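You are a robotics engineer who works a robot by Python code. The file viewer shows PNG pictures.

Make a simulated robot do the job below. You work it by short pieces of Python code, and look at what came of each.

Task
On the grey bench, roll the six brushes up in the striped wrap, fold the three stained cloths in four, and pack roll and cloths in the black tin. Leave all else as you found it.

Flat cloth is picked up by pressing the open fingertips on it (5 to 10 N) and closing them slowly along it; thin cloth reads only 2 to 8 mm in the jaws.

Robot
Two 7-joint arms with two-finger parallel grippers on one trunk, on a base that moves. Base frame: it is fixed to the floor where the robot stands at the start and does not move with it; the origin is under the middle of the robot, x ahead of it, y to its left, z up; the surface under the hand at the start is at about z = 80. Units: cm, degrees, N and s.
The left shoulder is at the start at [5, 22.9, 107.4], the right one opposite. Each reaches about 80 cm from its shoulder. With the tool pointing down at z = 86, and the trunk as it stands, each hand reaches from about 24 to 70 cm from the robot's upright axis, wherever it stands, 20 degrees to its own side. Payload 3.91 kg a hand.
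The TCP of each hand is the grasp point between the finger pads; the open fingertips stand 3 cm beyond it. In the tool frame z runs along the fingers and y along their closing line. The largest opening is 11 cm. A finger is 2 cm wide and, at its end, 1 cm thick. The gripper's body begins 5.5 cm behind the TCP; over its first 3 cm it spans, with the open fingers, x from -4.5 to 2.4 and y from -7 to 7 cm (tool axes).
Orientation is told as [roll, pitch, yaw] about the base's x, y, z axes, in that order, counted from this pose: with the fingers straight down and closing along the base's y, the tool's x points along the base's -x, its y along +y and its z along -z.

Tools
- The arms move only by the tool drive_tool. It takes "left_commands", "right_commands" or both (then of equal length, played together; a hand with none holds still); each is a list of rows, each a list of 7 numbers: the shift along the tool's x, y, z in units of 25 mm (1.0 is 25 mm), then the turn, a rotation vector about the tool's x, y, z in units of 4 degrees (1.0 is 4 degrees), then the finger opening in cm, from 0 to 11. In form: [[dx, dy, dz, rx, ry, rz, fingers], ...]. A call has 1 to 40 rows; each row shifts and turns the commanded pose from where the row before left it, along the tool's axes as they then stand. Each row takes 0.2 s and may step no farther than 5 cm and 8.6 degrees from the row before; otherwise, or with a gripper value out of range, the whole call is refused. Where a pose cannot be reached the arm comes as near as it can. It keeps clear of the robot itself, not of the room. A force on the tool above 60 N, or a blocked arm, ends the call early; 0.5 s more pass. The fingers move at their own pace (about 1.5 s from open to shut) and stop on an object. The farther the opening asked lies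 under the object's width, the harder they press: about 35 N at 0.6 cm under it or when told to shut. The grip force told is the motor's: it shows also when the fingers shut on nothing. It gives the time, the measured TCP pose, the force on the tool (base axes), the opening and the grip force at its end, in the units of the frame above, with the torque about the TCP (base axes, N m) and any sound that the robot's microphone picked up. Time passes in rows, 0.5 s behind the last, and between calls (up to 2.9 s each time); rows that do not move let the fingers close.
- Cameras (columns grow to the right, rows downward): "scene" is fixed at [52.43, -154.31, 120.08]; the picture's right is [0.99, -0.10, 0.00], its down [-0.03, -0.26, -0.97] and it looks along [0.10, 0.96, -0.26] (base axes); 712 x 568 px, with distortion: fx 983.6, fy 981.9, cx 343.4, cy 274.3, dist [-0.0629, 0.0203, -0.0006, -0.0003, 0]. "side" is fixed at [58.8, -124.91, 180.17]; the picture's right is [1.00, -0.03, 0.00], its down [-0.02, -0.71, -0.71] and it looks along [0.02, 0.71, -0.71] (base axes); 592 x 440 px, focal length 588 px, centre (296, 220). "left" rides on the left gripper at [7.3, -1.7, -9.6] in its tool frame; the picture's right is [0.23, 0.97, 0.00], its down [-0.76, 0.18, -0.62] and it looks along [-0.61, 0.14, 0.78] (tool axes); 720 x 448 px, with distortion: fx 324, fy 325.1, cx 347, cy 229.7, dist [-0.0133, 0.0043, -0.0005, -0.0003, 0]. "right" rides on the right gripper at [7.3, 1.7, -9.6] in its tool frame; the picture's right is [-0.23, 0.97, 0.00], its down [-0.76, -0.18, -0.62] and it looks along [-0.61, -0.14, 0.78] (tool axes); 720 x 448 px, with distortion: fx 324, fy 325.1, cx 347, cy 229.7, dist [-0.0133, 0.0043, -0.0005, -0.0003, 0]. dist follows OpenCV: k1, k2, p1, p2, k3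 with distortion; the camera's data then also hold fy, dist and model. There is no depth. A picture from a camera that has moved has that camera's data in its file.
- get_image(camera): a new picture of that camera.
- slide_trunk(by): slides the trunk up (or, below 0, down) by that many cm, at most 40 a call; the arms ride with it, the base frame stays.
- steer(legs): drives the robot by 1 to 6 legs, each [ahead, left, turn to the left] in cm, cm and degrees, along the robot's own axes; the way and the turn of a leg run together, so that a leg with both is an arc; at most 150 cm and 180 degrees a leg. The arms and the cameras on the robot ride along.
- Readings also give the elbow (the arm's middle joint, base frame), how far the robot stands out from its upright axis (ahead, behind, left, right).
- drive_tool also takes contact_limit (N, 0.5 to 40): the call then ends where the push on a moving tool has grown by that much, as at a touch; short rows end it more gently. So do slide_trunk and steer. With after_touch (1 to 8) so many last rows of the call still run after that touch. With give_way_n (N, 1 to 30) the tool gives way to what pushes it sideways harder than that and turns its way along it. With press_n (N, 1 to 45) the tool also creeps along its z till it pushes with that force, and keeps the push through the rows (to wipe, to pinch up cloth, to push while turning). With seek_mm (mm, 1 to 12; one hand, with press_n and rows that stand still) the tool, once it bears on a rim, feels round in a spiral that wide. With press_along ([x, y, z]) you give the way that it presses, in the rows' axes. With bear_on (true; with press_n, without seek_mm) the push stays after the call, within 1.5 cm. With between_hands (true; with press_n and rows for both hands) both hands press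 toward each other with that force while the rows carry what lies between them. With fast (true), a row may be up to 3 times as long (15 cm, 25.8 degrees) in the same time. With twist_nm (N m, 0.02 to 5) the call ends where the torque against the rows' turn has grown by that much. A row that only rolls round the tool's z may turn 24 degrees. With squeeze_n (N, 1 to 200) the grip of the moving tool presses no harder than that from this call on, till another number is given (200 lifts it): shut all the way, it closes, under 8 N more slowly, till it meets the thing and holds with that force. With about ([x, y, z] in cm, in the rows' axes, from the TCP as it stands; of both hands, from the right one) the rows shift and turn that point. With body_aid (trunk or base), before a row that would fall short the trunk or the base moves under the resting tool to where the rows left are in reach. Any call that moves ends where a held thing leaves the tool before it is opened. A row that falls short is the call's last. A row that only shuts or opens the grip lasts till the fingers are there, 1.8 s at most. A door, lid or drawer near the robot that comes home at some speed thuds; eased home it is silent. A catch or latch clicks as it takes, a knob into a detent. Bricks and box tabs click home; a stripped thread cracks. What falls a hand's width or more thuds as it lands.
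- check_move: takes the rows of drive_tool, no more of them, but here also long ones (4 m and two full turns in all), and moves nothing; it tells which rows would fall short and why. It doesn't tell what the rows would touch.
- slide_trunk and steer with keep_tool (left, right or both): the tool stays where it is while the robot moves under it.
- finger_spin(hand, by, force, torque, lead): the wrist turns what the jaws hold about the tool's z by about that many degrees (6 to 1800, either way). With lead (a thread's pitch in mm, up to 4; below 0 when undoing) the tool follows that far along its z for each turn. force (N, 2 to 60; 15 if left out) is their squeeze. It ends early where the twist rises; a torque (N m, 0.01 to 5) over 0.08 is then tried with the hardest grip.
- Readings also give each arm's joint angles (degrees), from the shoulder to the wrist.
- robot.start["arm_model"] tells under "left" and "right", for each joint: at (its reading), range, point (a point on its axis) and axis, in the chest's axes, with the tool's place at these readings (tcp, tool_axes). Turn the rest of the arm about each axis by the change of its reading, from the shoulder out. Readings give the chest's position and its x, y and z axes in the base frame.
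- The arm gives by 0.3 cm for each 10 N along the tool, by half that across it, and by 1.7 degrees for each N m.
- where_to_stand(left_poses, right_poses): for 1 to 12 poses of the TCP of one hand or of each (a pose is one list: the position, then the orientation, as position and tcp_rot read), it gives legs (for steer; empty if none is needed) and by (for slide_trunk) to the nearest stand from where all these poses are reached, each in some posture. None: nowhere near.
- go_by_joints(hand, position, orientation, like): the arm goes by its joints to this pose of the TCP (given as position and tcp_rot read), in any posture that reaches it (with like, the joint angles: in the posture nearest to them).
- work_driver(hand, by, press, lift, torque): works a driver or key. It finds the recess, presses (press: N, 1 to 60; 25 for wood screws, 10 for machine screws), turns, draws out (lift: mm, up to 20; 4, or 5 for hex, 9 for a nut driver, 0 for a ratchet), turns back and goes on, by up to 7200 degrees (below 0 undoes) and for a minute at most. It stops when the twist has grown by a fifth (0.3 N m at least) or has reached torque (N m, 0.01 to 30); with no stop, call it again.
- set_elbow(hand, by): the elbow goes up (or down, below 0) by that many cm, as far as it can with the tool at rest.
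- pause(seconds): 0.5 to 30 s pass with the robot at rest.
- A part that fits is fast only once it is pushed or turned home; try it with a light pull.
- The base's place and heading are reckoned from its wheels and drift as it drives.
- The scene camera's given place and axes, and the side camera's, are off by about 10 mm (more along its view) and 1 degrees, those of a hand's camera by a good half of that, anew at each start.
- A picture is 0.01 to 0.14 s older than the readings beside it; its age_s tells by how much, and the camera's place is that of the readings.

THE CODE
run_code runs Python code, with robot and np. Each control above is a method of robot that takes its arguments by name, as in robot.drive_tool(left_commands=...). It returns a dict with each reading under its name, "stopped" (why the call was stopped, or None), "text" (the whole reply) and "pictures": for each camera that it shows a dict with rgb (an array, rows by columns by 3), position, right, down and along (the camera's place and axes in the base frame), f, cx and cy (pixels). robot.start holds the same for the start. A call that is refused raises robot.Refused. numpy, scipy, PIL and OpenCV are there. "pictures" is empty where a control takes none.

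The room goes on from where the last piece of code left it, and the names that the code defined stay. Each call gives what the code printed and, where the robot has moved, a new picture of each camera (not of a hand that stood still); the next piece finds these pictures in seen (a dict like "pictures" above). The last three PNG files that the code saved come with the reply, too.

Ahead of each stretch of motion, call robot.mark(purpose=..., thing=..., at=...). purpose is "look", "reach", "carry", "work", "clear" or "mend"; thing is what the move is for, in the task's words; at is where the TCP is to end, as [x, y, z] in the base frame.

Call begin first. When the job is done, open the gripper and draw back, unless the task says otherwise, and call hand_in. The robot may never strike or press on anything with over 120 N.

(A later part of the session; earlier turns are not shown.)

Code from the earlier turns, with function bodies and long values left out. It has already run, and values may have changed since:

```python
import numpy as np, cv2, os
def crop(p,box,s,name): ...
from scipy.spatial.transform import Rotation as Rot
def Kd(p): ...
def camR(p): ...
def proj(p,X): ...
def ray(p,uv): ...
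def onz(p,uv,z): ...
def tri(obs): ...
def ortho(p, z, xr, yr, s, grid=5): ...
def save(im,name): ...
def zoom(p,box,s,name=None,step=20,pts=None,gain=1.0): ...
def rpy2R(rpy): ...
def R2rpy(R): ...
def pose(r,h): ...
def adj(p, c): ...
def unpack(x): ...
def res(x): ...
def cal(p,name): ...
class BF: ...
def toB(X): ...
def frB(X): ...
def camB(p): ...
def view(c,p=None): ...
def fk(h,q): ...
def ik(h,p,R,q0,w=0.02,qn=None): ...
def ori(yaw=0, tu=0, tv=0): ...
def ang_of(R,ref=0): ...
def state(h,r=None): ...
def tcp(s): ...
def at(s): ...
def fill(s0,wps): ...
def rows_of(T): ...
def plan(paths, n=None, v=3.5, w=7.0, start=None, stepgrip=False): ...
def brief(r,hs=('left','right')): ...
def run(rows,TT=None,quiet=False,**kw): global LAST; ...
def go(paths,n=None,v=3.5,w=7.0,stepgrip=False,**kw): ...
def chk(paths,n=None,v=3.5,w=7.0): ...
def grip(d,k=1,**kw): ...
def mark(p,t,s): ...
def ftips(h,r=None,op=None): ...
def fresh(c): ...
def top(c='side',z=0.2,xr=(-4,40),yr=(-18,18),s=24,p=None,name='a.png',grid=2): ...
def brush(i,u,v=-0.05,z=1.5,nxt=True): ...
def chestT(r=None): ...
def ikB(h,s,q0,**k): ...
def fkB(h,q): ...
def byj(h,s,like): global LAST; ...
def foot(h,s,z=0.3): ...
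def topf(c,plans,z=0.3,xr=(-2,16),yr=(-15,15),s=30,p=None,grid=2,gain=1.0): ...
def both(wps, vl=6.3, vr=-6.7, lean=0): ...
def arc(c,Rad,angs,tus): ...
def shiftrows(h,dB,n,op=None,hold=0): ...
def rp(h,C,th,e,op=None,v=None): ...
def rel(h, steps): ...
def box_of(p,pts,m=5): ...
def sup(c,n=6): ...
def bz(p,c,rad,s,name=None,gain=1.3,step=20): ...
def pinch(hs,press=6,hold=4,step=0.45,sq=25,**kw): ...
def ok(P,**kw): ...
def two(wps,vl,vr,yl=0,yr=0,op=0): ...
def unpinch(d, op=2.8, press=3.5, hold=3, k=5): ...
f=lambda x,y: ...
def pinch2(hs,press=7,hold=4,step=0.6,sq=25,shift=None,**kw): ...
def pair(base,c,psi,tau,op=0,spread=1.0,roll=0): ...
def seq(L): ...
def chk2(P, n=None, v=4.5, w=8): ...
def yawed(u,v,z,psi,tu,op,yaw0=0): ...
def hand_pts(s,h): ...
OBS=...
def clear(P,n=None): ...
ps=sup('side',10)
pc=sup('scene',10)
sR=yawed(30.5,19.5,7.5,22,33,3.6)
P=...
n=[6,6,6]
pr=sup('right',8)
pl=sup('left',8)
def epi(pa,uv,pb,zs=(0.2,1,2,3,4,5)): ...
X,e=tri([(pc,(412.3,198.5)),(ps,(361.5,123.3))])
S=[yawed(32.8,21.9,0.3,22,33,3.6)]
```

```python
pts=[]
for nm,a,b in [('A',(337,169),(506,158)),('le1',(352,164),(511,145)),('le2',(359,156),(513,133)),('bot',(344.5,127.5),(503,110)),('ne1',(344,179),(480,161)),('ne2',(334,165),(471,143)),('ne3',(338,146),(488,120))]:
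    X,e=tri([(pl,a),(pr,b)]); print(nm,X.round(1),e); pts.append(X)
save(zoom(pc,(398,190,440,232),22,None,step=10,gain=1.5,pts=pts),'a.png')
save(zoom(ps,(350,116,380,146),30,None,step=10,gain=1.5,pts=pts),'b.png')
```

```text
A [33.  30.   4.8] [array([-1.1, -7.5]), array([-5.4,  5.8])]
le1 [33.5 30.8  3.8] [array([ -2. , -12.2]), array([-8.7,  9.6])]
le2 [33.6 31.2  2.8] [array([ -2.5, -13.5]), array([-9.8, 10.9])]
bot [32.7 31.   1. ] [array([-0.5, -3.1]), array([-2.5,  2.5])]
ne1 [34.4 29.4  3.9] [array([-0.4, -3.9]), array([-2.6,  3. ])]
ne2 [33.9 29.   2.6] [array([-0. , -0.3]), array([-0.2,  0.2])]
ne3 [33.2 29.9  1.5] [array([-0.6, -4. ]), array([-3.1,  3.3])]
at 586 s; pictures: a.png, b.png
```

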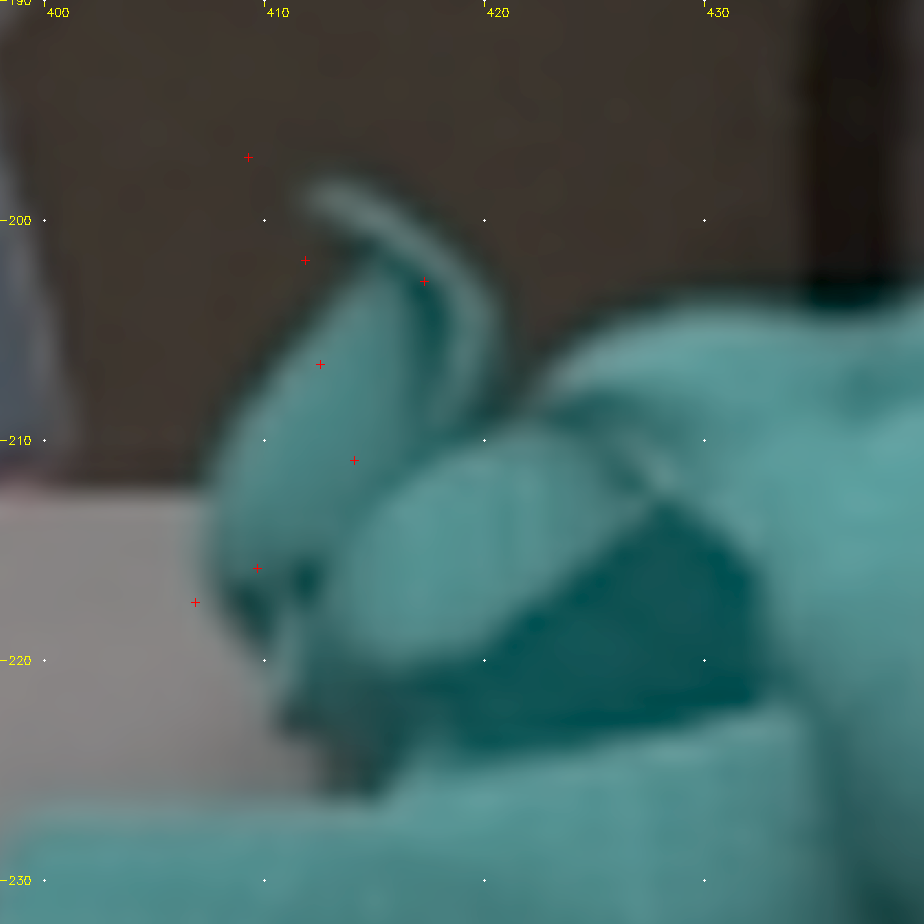

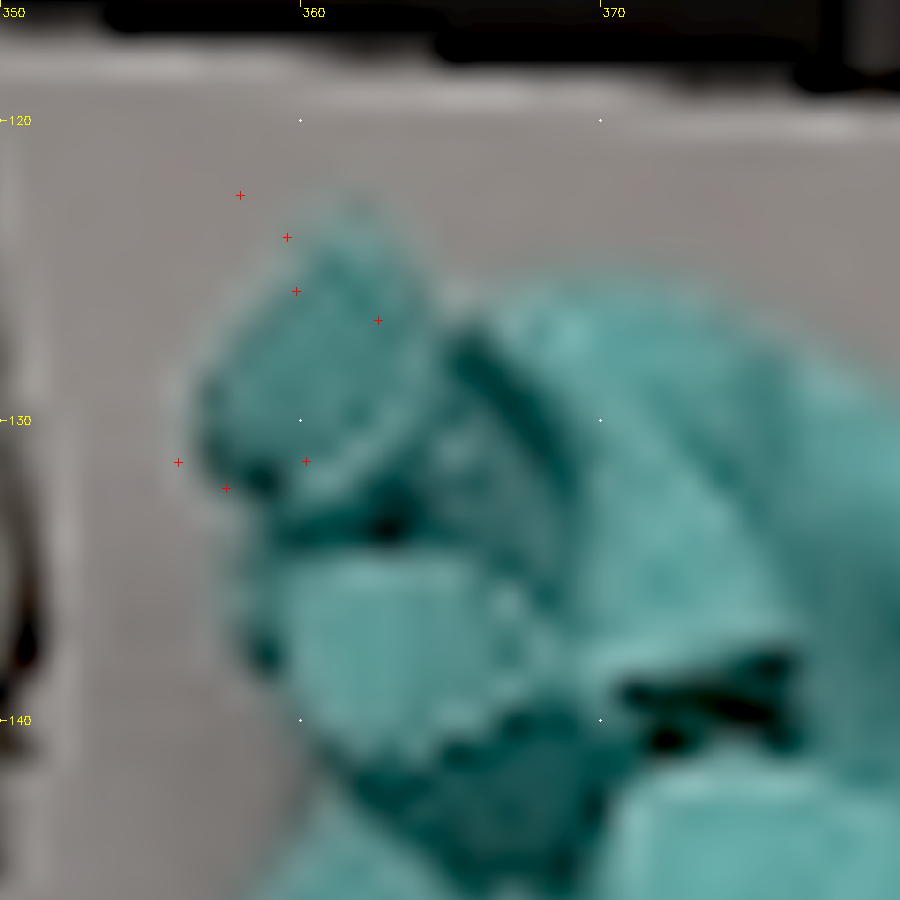

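```python
OBS['roll']=((20.3,29),(13.3,37.5),(0,2.7))
for psi,tu in((0,35),(8,35),(14,33)):
    sR=yawed(33.0,21.3,0.7,psi,tu,3.2); sL=[33.9,30.2,3.4,-60,0,0,3]
    for tvl in (0,-12):
        sL[5]=tvl
        P={'right':[sR],'left':[sL]}
        print(psi,tu,tvl); chk(P); clear(P)
S=[yawed(33.0,21.3,0.3,8,35,3.2)]
save(topf('right',S,0.5,(27,42),(14,30),45,p=pr,gain=1.4),'a.png')
for nm,a,b in [('B',(220,200),(331,62)),('e1',(250,197),(362,87)),('e2',(272,186),(380,99))]:
    X,e=tri([(pl,a),(pr,b)]); print(nm,X.round(1),e)
```

```text
0 35 0
5 rows: right hand would fall short: row 3, 4, 5 (row 3: joint 2 at its end (1 is at the shoulder); short by 1.9 cm and 5.0 degrees; no clear posture reaches the last pose from here; it does with the base 7.1 cm ahead and 7.1 to the left; it does with the tool turned by [14.0, -24.0, 12.0] degrees about the base axes; with body_aid the robot looks for a place from which the rows are in reach)
{'r:rack': np.float64(2.0), 'r:roll': np.float64(0.8), 'r:bench': np.float64(0.13), 'l:roll': np.float64(2.3), 'l:bench': np.float64(3.4)}
0 35 -12
5 rows: right hand would fall short: row 3, 4, 5 (row 3: joint 2 at its end (1 is at the shoulder); short by 1.9 cm and 5.0 degrees; no clear posture reaches the last pose from here; it does with the base 7.1 cm ahead and 7.1 to the left; it does with the tool turned by [14.0, -24.0, 12.0] degrees about the base axes; with body_aid the robot looks for a place from which the rows are in reach)
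{'r:rack': np.float64(2.0), 'r:roll': np.float64(0.8), 'r:bench': np.float64(0.13), 'l:roll': np.float64(2.4), 'l:bench': np.float64(2.96)}
8 35 0
4 rows: right hand would fall short: row 2, 3, 4 (row 2: joint 2 at its end (1 is at the shoulder); short by 0.5 cm and 1.0 degrees; no clear posture reaches the last pose from here; it does with the base 10.0 cm ahead and 0.0 to the left; it does with the tool turned by [17.0, -22.0, 12.0] degrees about the base axes; with body_aid the robot looks for a place from which the rows are in reach)
{'r:rack': np.float64(2.0), 'r:roll': np.float64(0.5), 'r:bench': np.float64(0.13), 'l:roll': np.float64(2.3), 'l:bench': np.float64(3.4)}
8 35 -12
4 rows: right hand would fall short: row 2, 3, 4 (row 2: joint 2 at its end (1 is at the shoulder); short by 0.5 cm and 1.0 degrees; no clear posture reaches the last pose from here; it does with the base 10.0 cm ahead and 0.0 to the left; it does with the tool turned by [17.0, -22.0, 12.0] degrees about the base axes; with body_aid the robot looks for a place from which the rows are in reach)
{'r:rack': np.float64(2.0), 'r:roll': np.float64(0.5), 'r:bench': np.float64(0.13), 'l:roll': np.float64(2.4), 'l:bench': np.float64(2.96)}
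14 33 0
4 rows: right hand would fall short: row 3, 4 (row 3: joint 2 at its end (1 is at the shoulder); short by 2.3 cm and 2.0 degrees; no clear posture reaches the last pose from here; it does with the base 10.0 cm ahead and 0.0 to the left; it does with the tool turned by [19.0, -20.0, 11.0] degrees about the base axes; with body_aid the robot looks for a place from which the rows are in reach)
{'r:rack': np.float64(2.4), 'r:roll': np.float64(0.5), 'r:bench': np.float64(0.16), 'l:roll': np.float64(2.3), 'l:bench': np.float64(3.4)}
14 33 -12
4 rows: right hand would fall short: row 3, 4 (row 3: joint 2 at its end (1 is at the shoulder); short by 2.3 cm and 2.0 degrees; no clear posture reaches the last pose from here; it does with the base 10.0 cm ahead and 0.0 to the left; it does with the tool turned by [19.0, -20.0, 11.0] degrees about the base axes; with body_aid the robot looks for a place from which the rows are in reach)
{'r:rack': np.float64(2.4), 'r:roll': np.float64(0.5), 'r:bench': np.float64(0.16), 'l:roll': np.float64(2.4), 'l:bench': np.float64(2.96)}
B [30.5 18.9  0.2] [array([-0.5, -3.7]), array([-3. ,  5.3])]
e1 [32.  21.   0.3] [array([-0.4, -3. ]), array([-2.3,  3.7])]
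e2 [32.9 22.7 -0.1] [array([0.1, 1.1]), array([ 0.9, -1.3])]
at 586 s; pictures: scene, side, a.png
```

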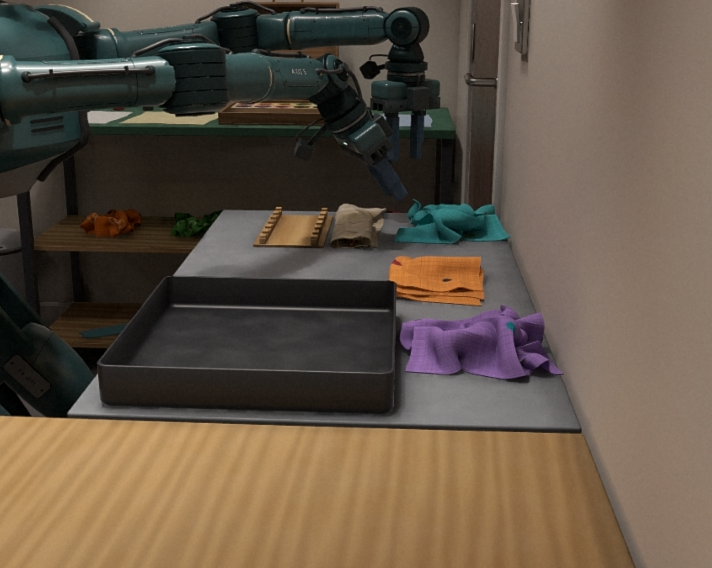

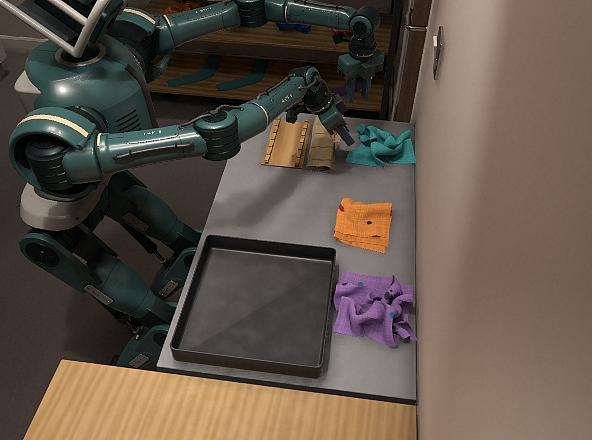

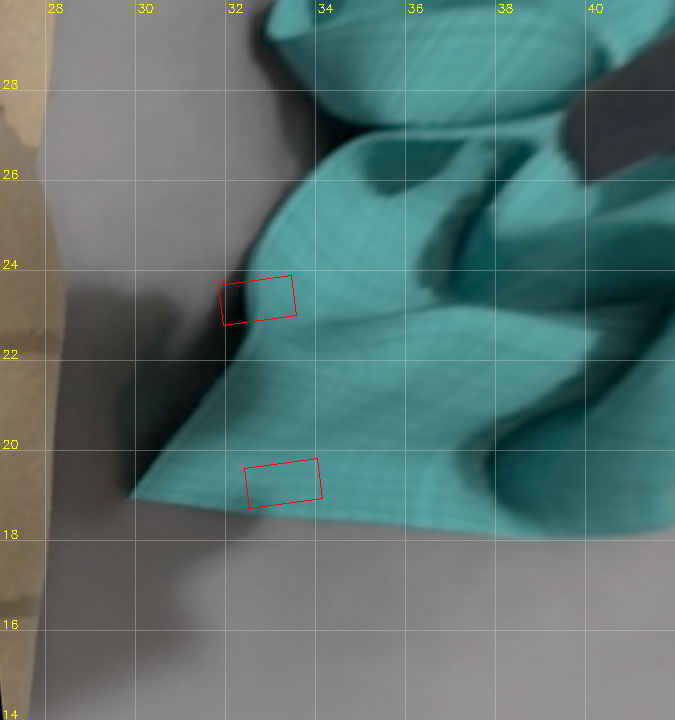

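```python
for psi,tu in((22,33),(22,38),(30,33),(30,38),(40,35)):
    sR=yawed(33.4,21.0,0.7,psi,tu,3.2)
    P={'right':[sR]}
    print(psi,tu); chk(P); clear(P)
r=robot.where_to_stand(right_poses=[list(at(yawed(33,21.3,0.7,0,20,3)))+[0,-20,-9.4]]); print(r['text'])
```

```text
22 33
4 rows: right hand would fall short: row 3, 4 (row 3: joint 2 at its end (1 is at the shoulder); short by 1.1 cm and 0.0 degrees; no clear posture reaches the last pose from here; it does with the base 10.0 cm ahead and 0.0 to the left; it does with the tool turned by [22.0, -17.0, 11.0] degrees about the base axes; with body_aid the robot looks for a place from which the rows are in reach)
{'r:rack': np.float64(2.4), 'r:roll': np.float64(0.5), 'r:bench': np.float64(0.16)}
22 38
4 rows: every row is in reach
{'r:rack': np.float64(1.2), 'r:roll': np.float64(0.2), 'r:bench': np.float64(0.08)}
30 33
4 rows: right hand would fall short: row 4 (row 4: joint 2 at its end (1 is at the shoulder); short by 0.9 cm and 1.0 degrees; the last pose is in reach with the trunk moved by -5.0 cm; with body_aid the robot looks for a place from which the rows are in reach)
{'r:rack': np.float64(2.4), 'r:roll': np.float64(0.5), 'r:bench': np.float64(0.16)}
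30 38
4 rows: every row is in reach
{'r:rack': np.float64(1.2), 'r:roll': np.float64(0.2), 'r:bench': np.float64(0.08)}
40 35
4 rows: every row is in reach
{'r:rack': np.float64(2.1), 'r:roll': np.float64(0.3), 'r:bench': np.float64(0.13)}
legs: [[0.0, 22.5, 0.0], [0.0, 0.0, 15.0]]
by: 0.0
at 586 s; pictures: scene, side
```

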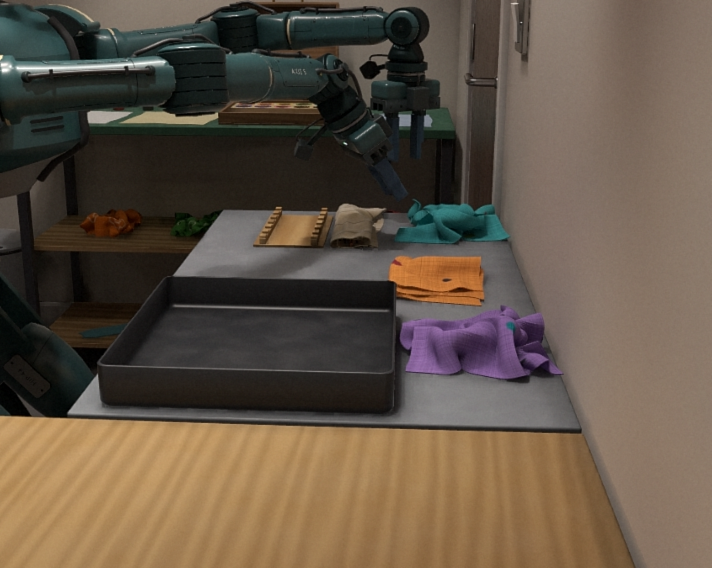

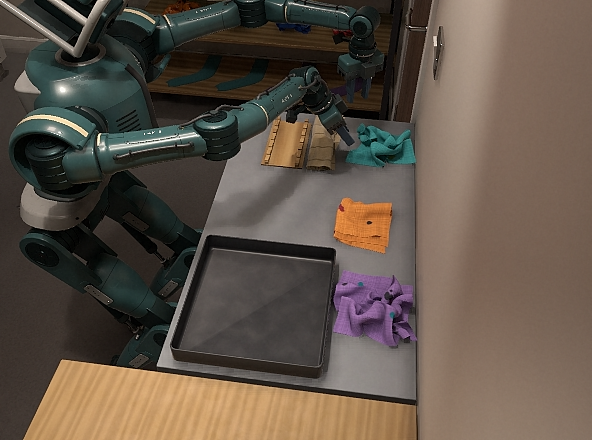

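```python
P={'left':[[33.0,31.0,8.8,-58,0,0,3.2],[33.7,30.3,6.6,-60,0,0,3.2]],'right':[[27,10,10,35,22,22,3.6],[22,0,13,55,10,35,3.6]]}
n=[5,5]; ok(P,n=n); clear(P,n)
mark('reach','teal cloth',P['left'][-1])
go(P,n=n)
pl2=sup('left',4)
T=[np.array([33.0,30.0,4.8]),np.array([33.6,31.2,2.8]),np.array([34.4,29.4,3.9])]
save(zoom(pl2,(250,90,470,270),5,None,step=10,gain=1.6,pts=T),'a.png')
save(zoom(sup('scene',4),(380,160,460,240),10,None,step=10,gain=1.5),'b.png')
```

```text
10 rows: every row is in reach
{'l:bench': np.float64(6.6), 'r:bench': np.float64(6.94)}
left [33.7, 30.32, 6.64, -59.85, -0.0, 0.0, 3.2] w 3.21 gf 0.1 F [-0.8, -0.3, 0.0] q [94, 30, -98, 48, 96, -88, -43]
right [21.98, -0.05, 12.95, 54.88, 10.09, 35.45, 3.6] w 3.78 gf 0.1 F [-0.4, 0.7, -0.6] q [90, 34, -84, 97, 99, -60, 3]
t 588.2 stopped None ["left joints allow a turn about the tool's z of: [120.0, -210.0]", "right joints allow a turn about the tool's z of: [170.0, -170.0]"]
at 588 s; pictures: scene, right, left, side, a.png, b.png
```

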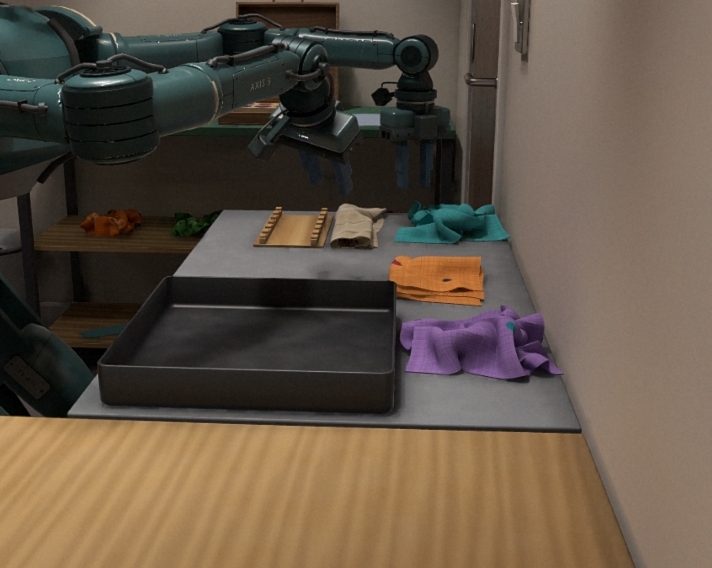

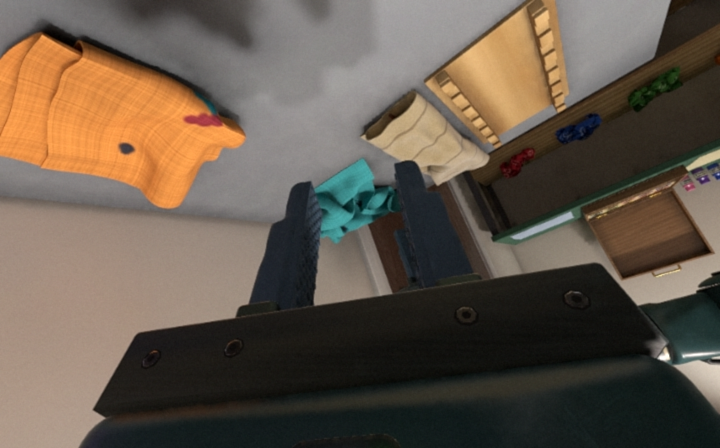

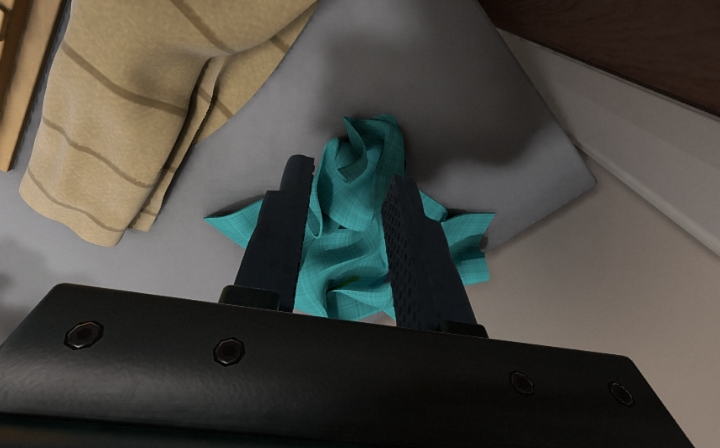

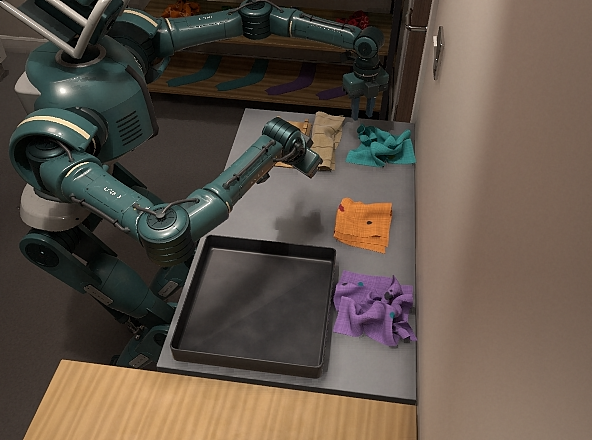

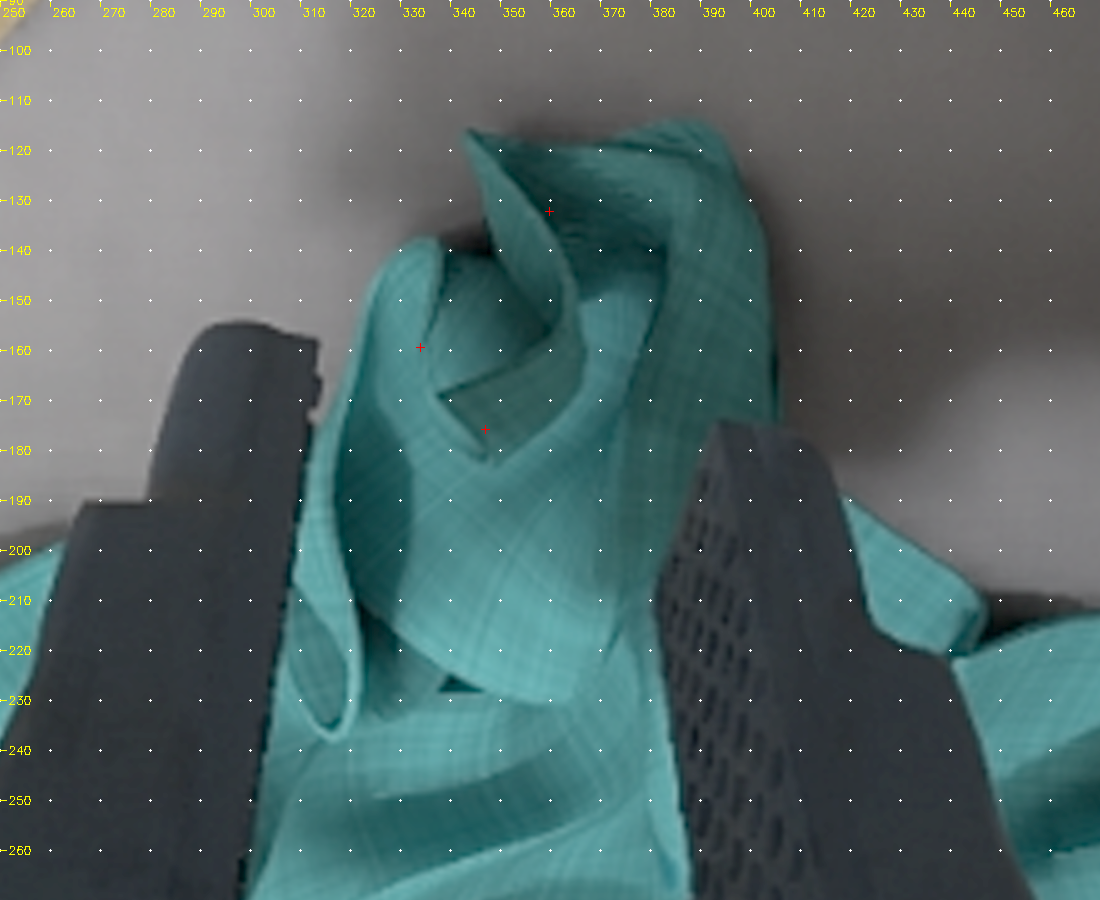

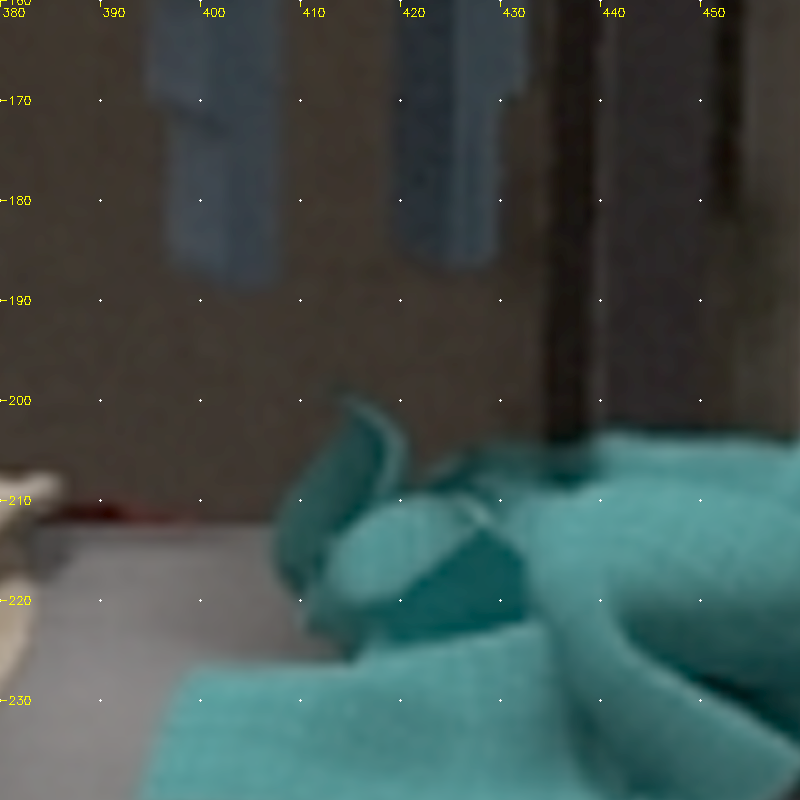

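```python
A=onz(pl2,[(338,169)],4.65)[0]; F=onz(pl2,[(358,172),(366,158),(349,183)],3.9); print(A.round(1),F.round(1))
y=np.array([np.sin(np.radians(60)),np.cos(np.radians(60)),0]); x=np.array([-y[1],y[0],0])
c=np.array([33.7,30.3,0])
print('tip x,y',(A-c)@x,(A-c)@y,[( round((f-c)@x,1),round((f-c)@y,1)) for f in F])
g=c+x*((A-c)@x)+y*0.25
s=[g[0],g[1],3.0,-60,0,0,3.2]
mark('reach','teal cloth',s)
go({'left':[[g[0],g[1],5.0,-60,0,0,3.2],s]},n=[3,4])
p1=fresh('left')
grip({'left':0},k=2,squeeze_n=25)
save(np.hstack([zoom(p1,(250,90,470,270),3,None,step=0,gain=1.6),zoom(fresh('left'),(250,90,470,270),3,None,step=0,gain=1.6)]),'a.png')
```

```text
[33.5 29.7  4.6] [[34.6 29.9  3.9]
 [34.4 30.8  3.9]
 [34.8 29.2  3.9]]
tip x,y -0.4374665119709749 -0.4619100071552558 [(np.float64(-0.8), np.float64(0.6)), (np.float64(0.1), np.float64(0.8)), (np.float64(-1.5), np.float64(0.3))]
left [34.16, 30.0, 2.92, -59.85, -0.0, 0.0, 3.2] w 3.21 gf 0.1 F [-0.8, -0.3, 0.1] q [90, 29, -97, 45, 95, -85, -44]
t 590.1 stopped None ["left joints allow a turn about the tool's z of: [120.0, -210.0]"]
left [34.17, 29.97, 2.96, -60.25, -0.0, 0.0, 0.0] w 0.19 gf 21.3 F [-0.9, -0.2, 0.1] q [90, 29, -97, 45, 95, -85, -44]
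t 591.9 stopped None ["left joints allow a turn about the tool's z of: [120.0, -210.0]"]
at 592 s; pictures: scene, left, side, a.png
```

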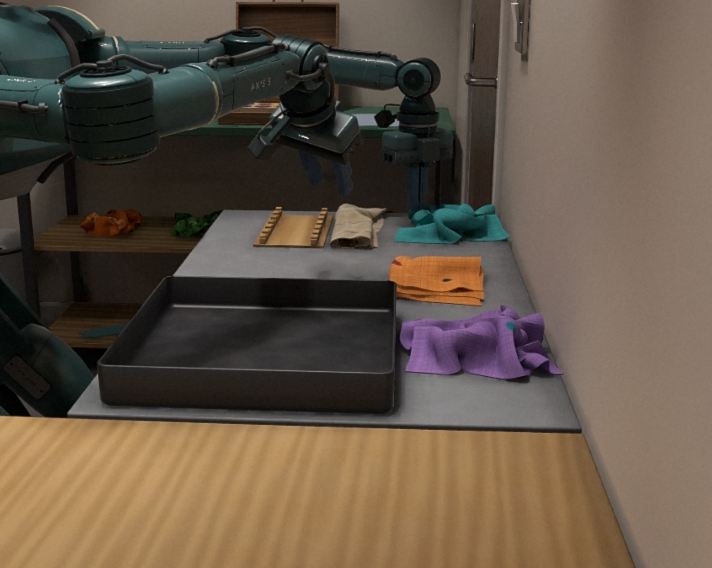

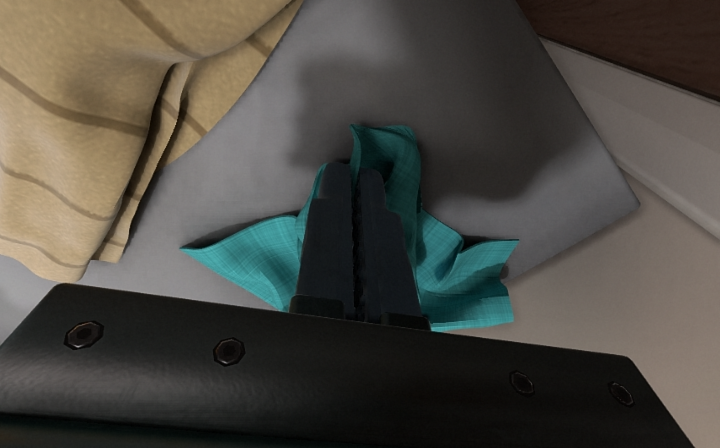

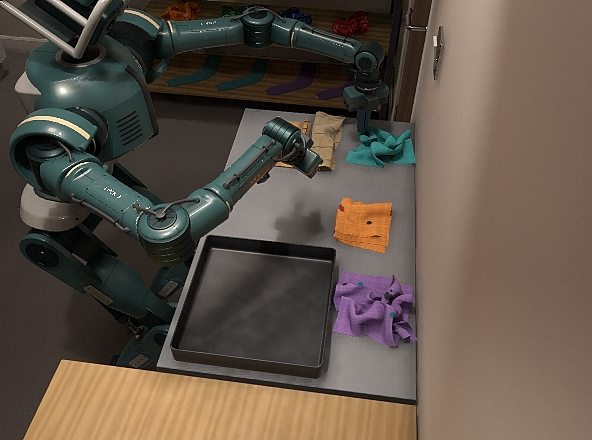

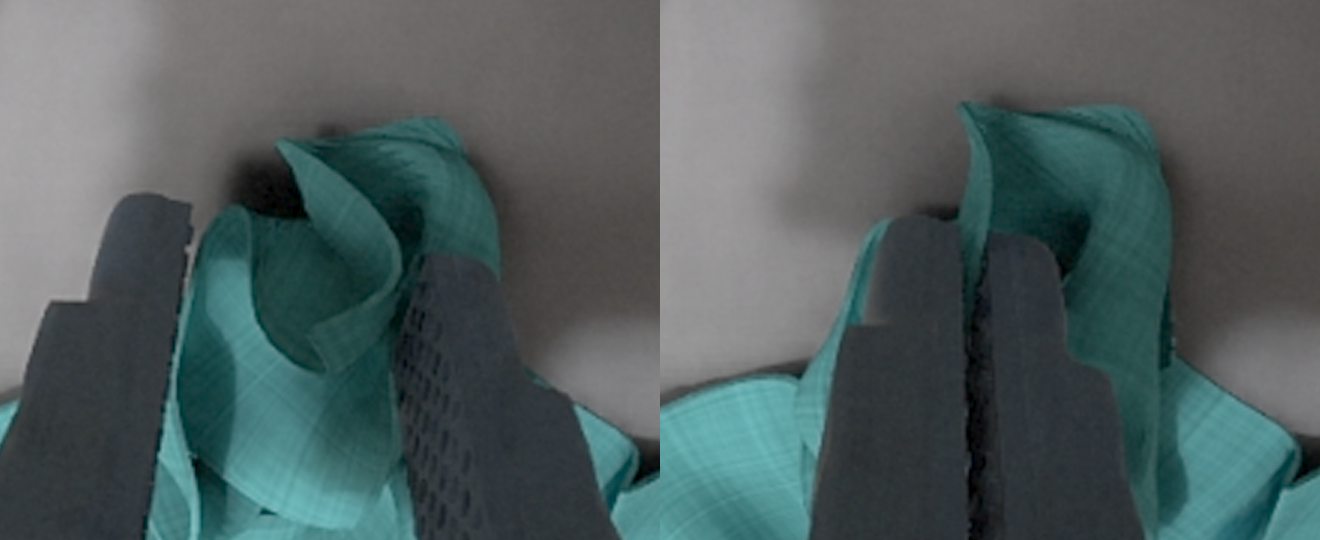

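```python
P={'left':[[34.6,29,14,-63,11,0,0],[34,25,28,-70,27,-3,0],[29.5,17,37.5,-80,26,-6,0],[20,8,38,-90,8,-8,0]],
   'right':[[21.5,-3,13.5,65,8,42,3.6],[21,-6,14,75,5,48,3.6],[20.5,-9,14.5,85,2,53,3.6],[20,-10,15,90,0,55,3.6]]}
n=[6,6,5,7]; ok(P,n=n); clear(P,n)
mark('carry','teal cloth',P['left'][-1])
go(P,n=n)
ps=sup('side',3); pc=sup('scene',3); pr=sup('right',3); pl=sup('left',3)
save(np.hstack([bz(ps,np.array([20,8,19.]),22,700),bz(pc,np.array([20,8,19.]),22,700)][:1]),'a.png')
save(bz(pc,np.array([20,8,17.]),20,700),'b.png')
```

```text
24 rows: every row is in reach
{'l:bench': np.float64(2.96), 'r:bench': np.float64(11.86)}
left [19.96, 8.02, 37.96, -90.02, 7.92, -8.18, 0.0] w 0.19 gf 21.2 F [-0.4, -0.5, -0.5] q [124, 20, -82, 69, 113, -108, -34]
right [20.08, -9.99, 14.98, 89.75, -0.09, 54.6, 3.6] w 3.78 gf 0.1 F [-1.6, 1.4, -1.2] q [74, 52, -68, 97, 124, -64, -54]
t 597.1 stopped None ["left joints allow a turn about the tool's z of: [140.0, -230.0]", "right joints allow a turn about the tool's z of: [250.0, -120.0]"]
at 599 s; pictures: scene, right, left, side, a.png, b.png
```

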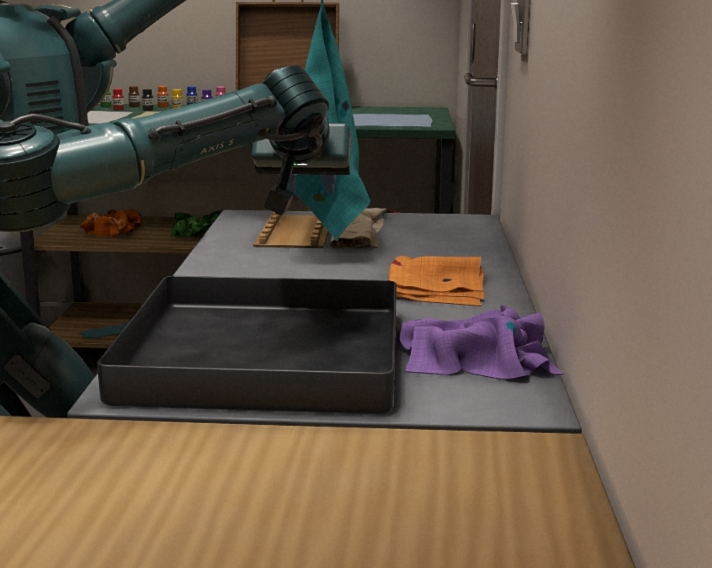

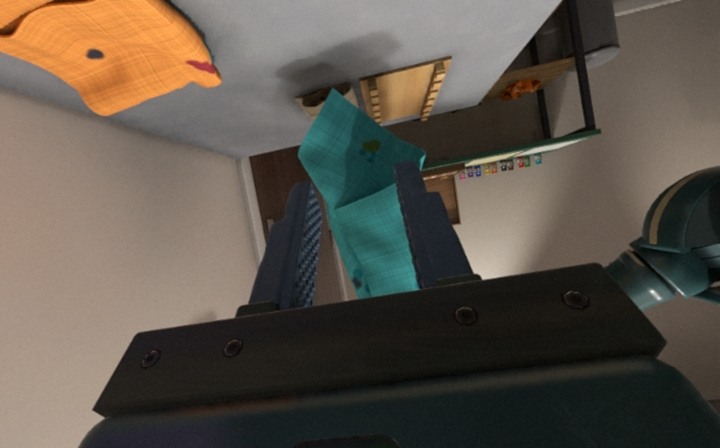

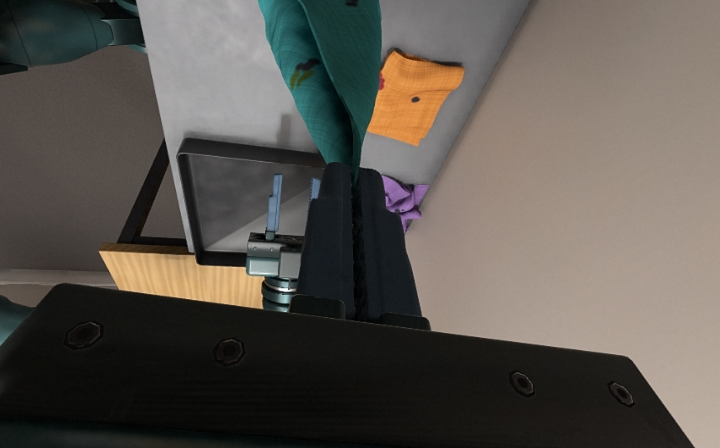

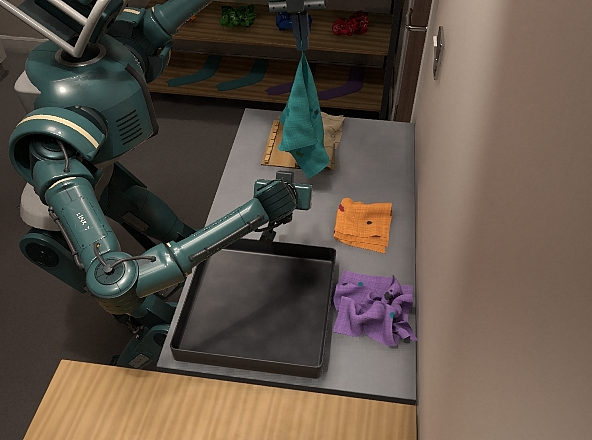

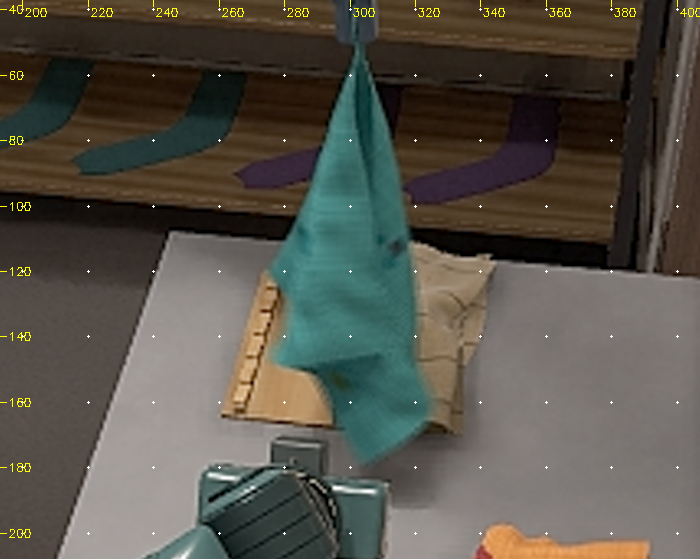

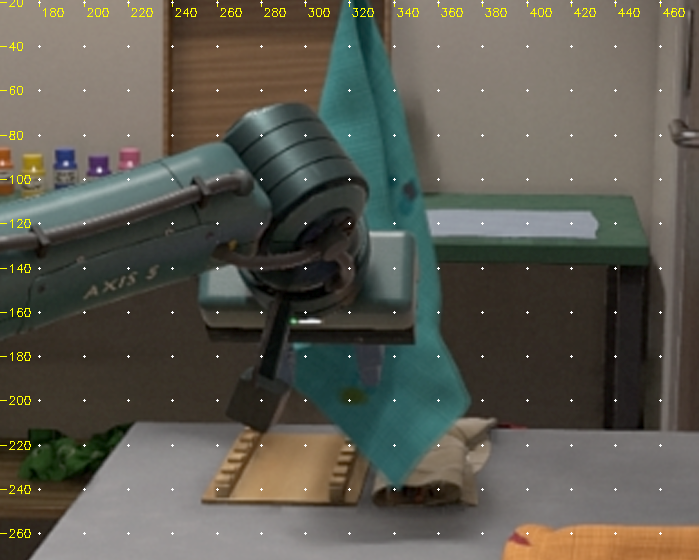

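```python
Bc,e=tri([(ps,(310,145)),(pr,(333.5,208))]); print(Bc.round(1),e)
B2,e=tri([(ps,(292,148)),(pr,(396,184))]); print(B2.round(1),e)
save(zoom(pr,(280,70,450,300),4,None,step=10,gain=1.6),'a.png')
ap=state('left')[:3]
Rz=Rot.from_euler('z',-90,degrees=True).as_matrix()
print((ap+Rz@(Bc-ap)).round(1),(ap+Rz@(B2-ap)).round(1))
chk({'left':[[20,8,38,-180,8,-8,0]]})
```

```text
[23.3  4.4 15.4] [array([2.4, 1.2]), array([6.5, 1.1])]
[18.1  4.7 14.1] [array([-1.4, -0.3]), array([-3.7,  0.2])]
[16.3  4.7 15.4] [16.7  9.8 14.1]
14 rows: every row is in reach
at 602 s; pictures: scene, side, a.png
```

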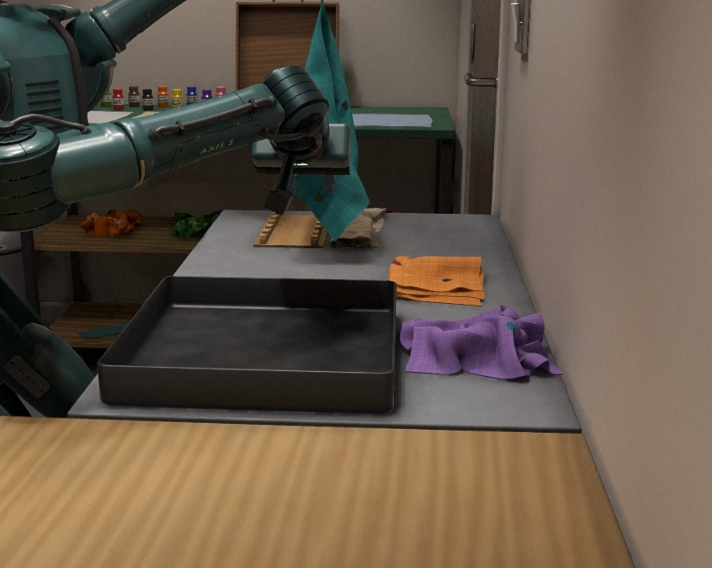

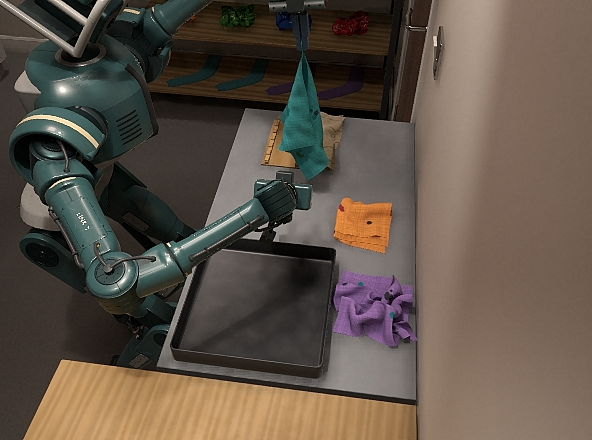

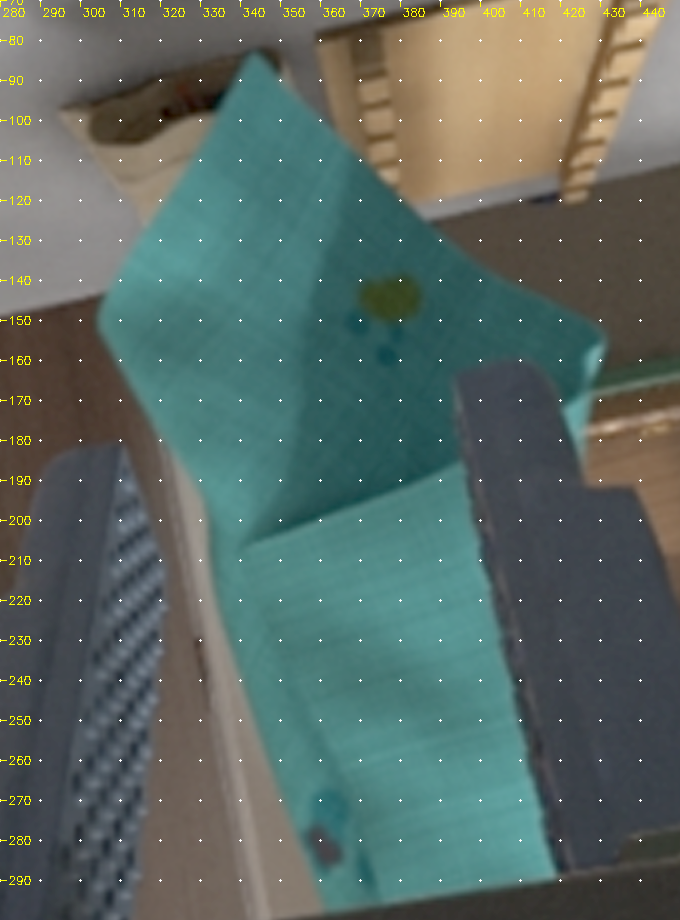

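```python
P={'left':[[23,8,38,-178,8,-8,0]],'right':[[19.6,-3.5,16.6,90,0,72,3.6]]}
n=[16]; ok(P,n=n); clear(P,n)
mark('reach','teal cloth',P['right'][-1])
go(P,n=n)
robot.pause(seconds=1.5)
A_=[fresh('right') for _ in range(3)]
ps=sup('side',3); pc=sup('scene',3); pr=fresh('right')
save(bz(ps,np.array([20,6,17.]),16,800),'a.png')
save(np.hstack([zoom(q,(260,60,460,300),2.4,None,step=20,gain=1.6) for q in (A_[0],pr)]),'b.png')
```

```text
16 rows: every row is in reach
{'l:bench': np.float64(37.68), 'r:bench': np.float64(11.19)}
left [23.07, 8.03, 38.04, -177.95, 8.08, -7.62, 0.0] w 0.19 gf 20.6 F [-0.6, -0.1, -0.2] q [123, 16, -82, 59, 109, -108, -128]
right [19.53, -3.5, 16.65, 90.24, -0.08, 72.1, 3.6] w 3.78 gf 0.0 F [-2.0, 1.1, -1.3] q [64, 47, -62, 98, 131, -52, -61]
t 605.2 stopped None ["left joints allow a turn about the tool's z of: [40.0, -320.0]", "right joints allow a turn about the tool's z of: [250.0, -120.0]"]
at 607 s; pictures: scene, right, left, side, a.png, b.png
```

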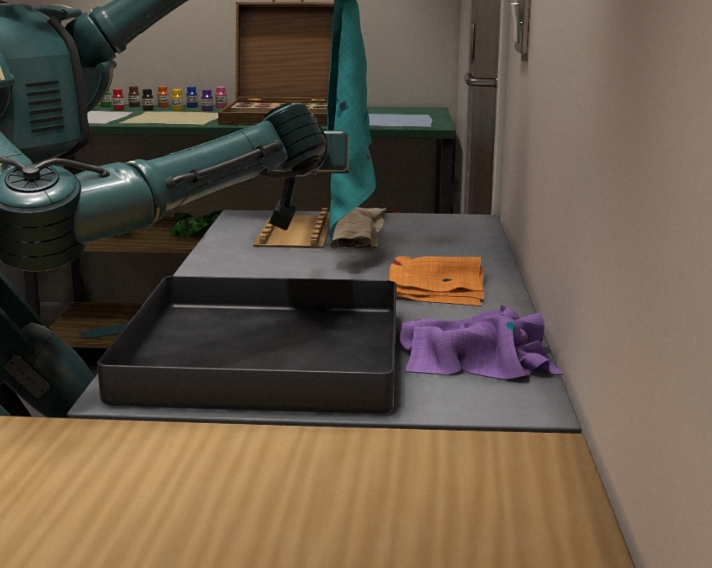

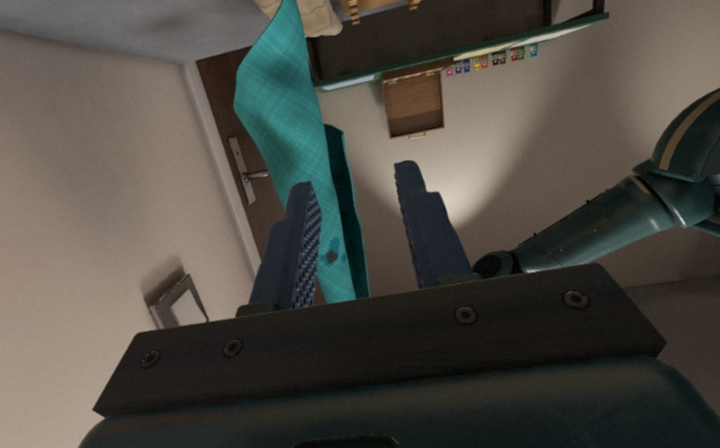

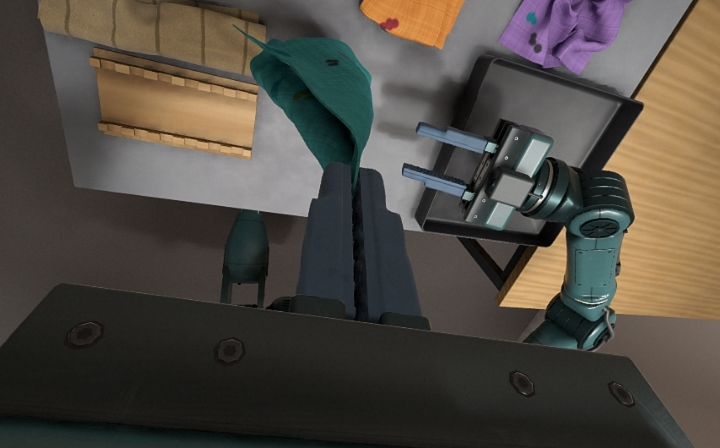

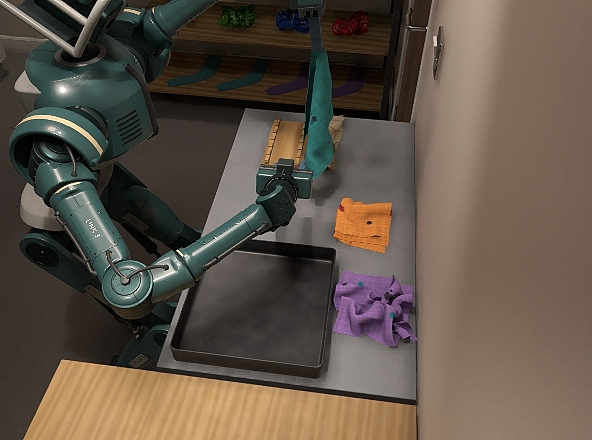

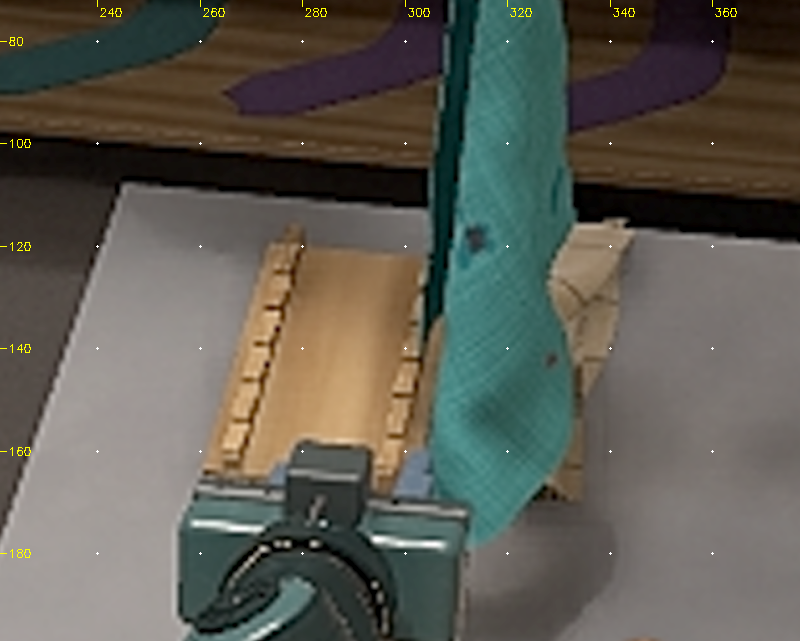

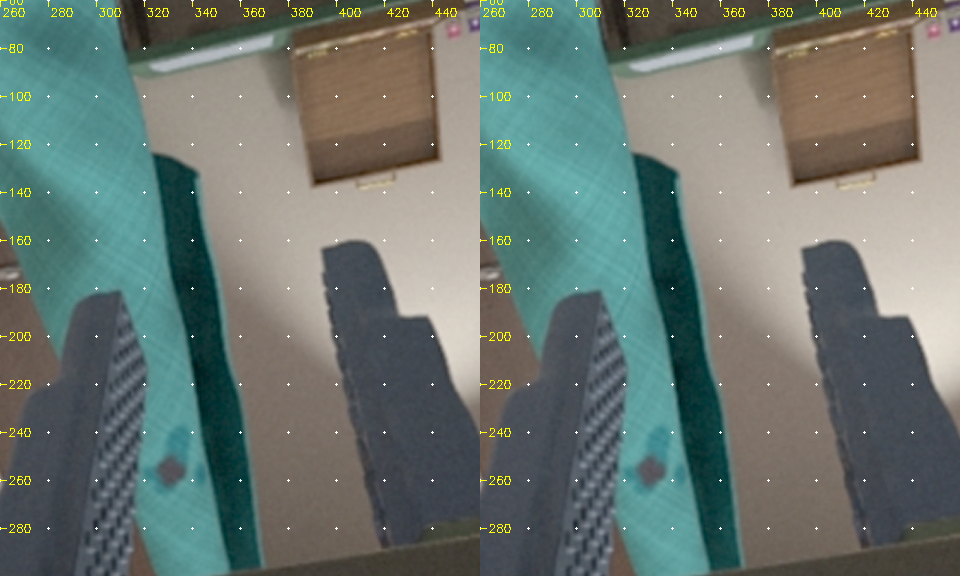

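```python
pr=sup('right',4); pl=sup('left',4); ps=sup('side',6); pc=sup('scene',6)
Bc,e=tri([(ps,(303.5,139.5)),(pr,(342.5,132))]); print(Bc.round(1),e, proj(pl,Bc))
for z in(14,15,16,17):
    X=onz(pr,[(342.5,132)],z) if abs(ray(pr,(342.5,132))[0][2])>0.02 else None
    print(z,X)
print(ray(pr,(342.5,132)),pr['position'].round(1))
save(zoom(pl,(220,10,400,200),5,None,step=20,gain=1.8,pts=[Bc]),'a.png')
save(zoom(ps,(285,30,345,185),5.5,None,step=10,gain=1.6,pts=[Bc]),'b.png')
top(p=pl,z=15,xr=(14,32),yr=(-6,18),s=32,name='c.png')
```

```text
[20.7  7.6 14.6] [array([-0.3, -0.1]), array([-0.8, -0. ])] [[309.17109749 110.06735832]]
14 [[19.65413442 -2.78092993 14.        ]]
15 [[21.25127113 13.72506754 15.        ]]
16 [[22.84840783 30.23106501 16.        ]]
17 [[24.44554453 46.73706248 17.        ]]
[[0.09613654 0.99354646 0.06019306]] [ 18.1 -18.5  13.1]
at 607 s; pictures: a.png, b.png, c.png
```

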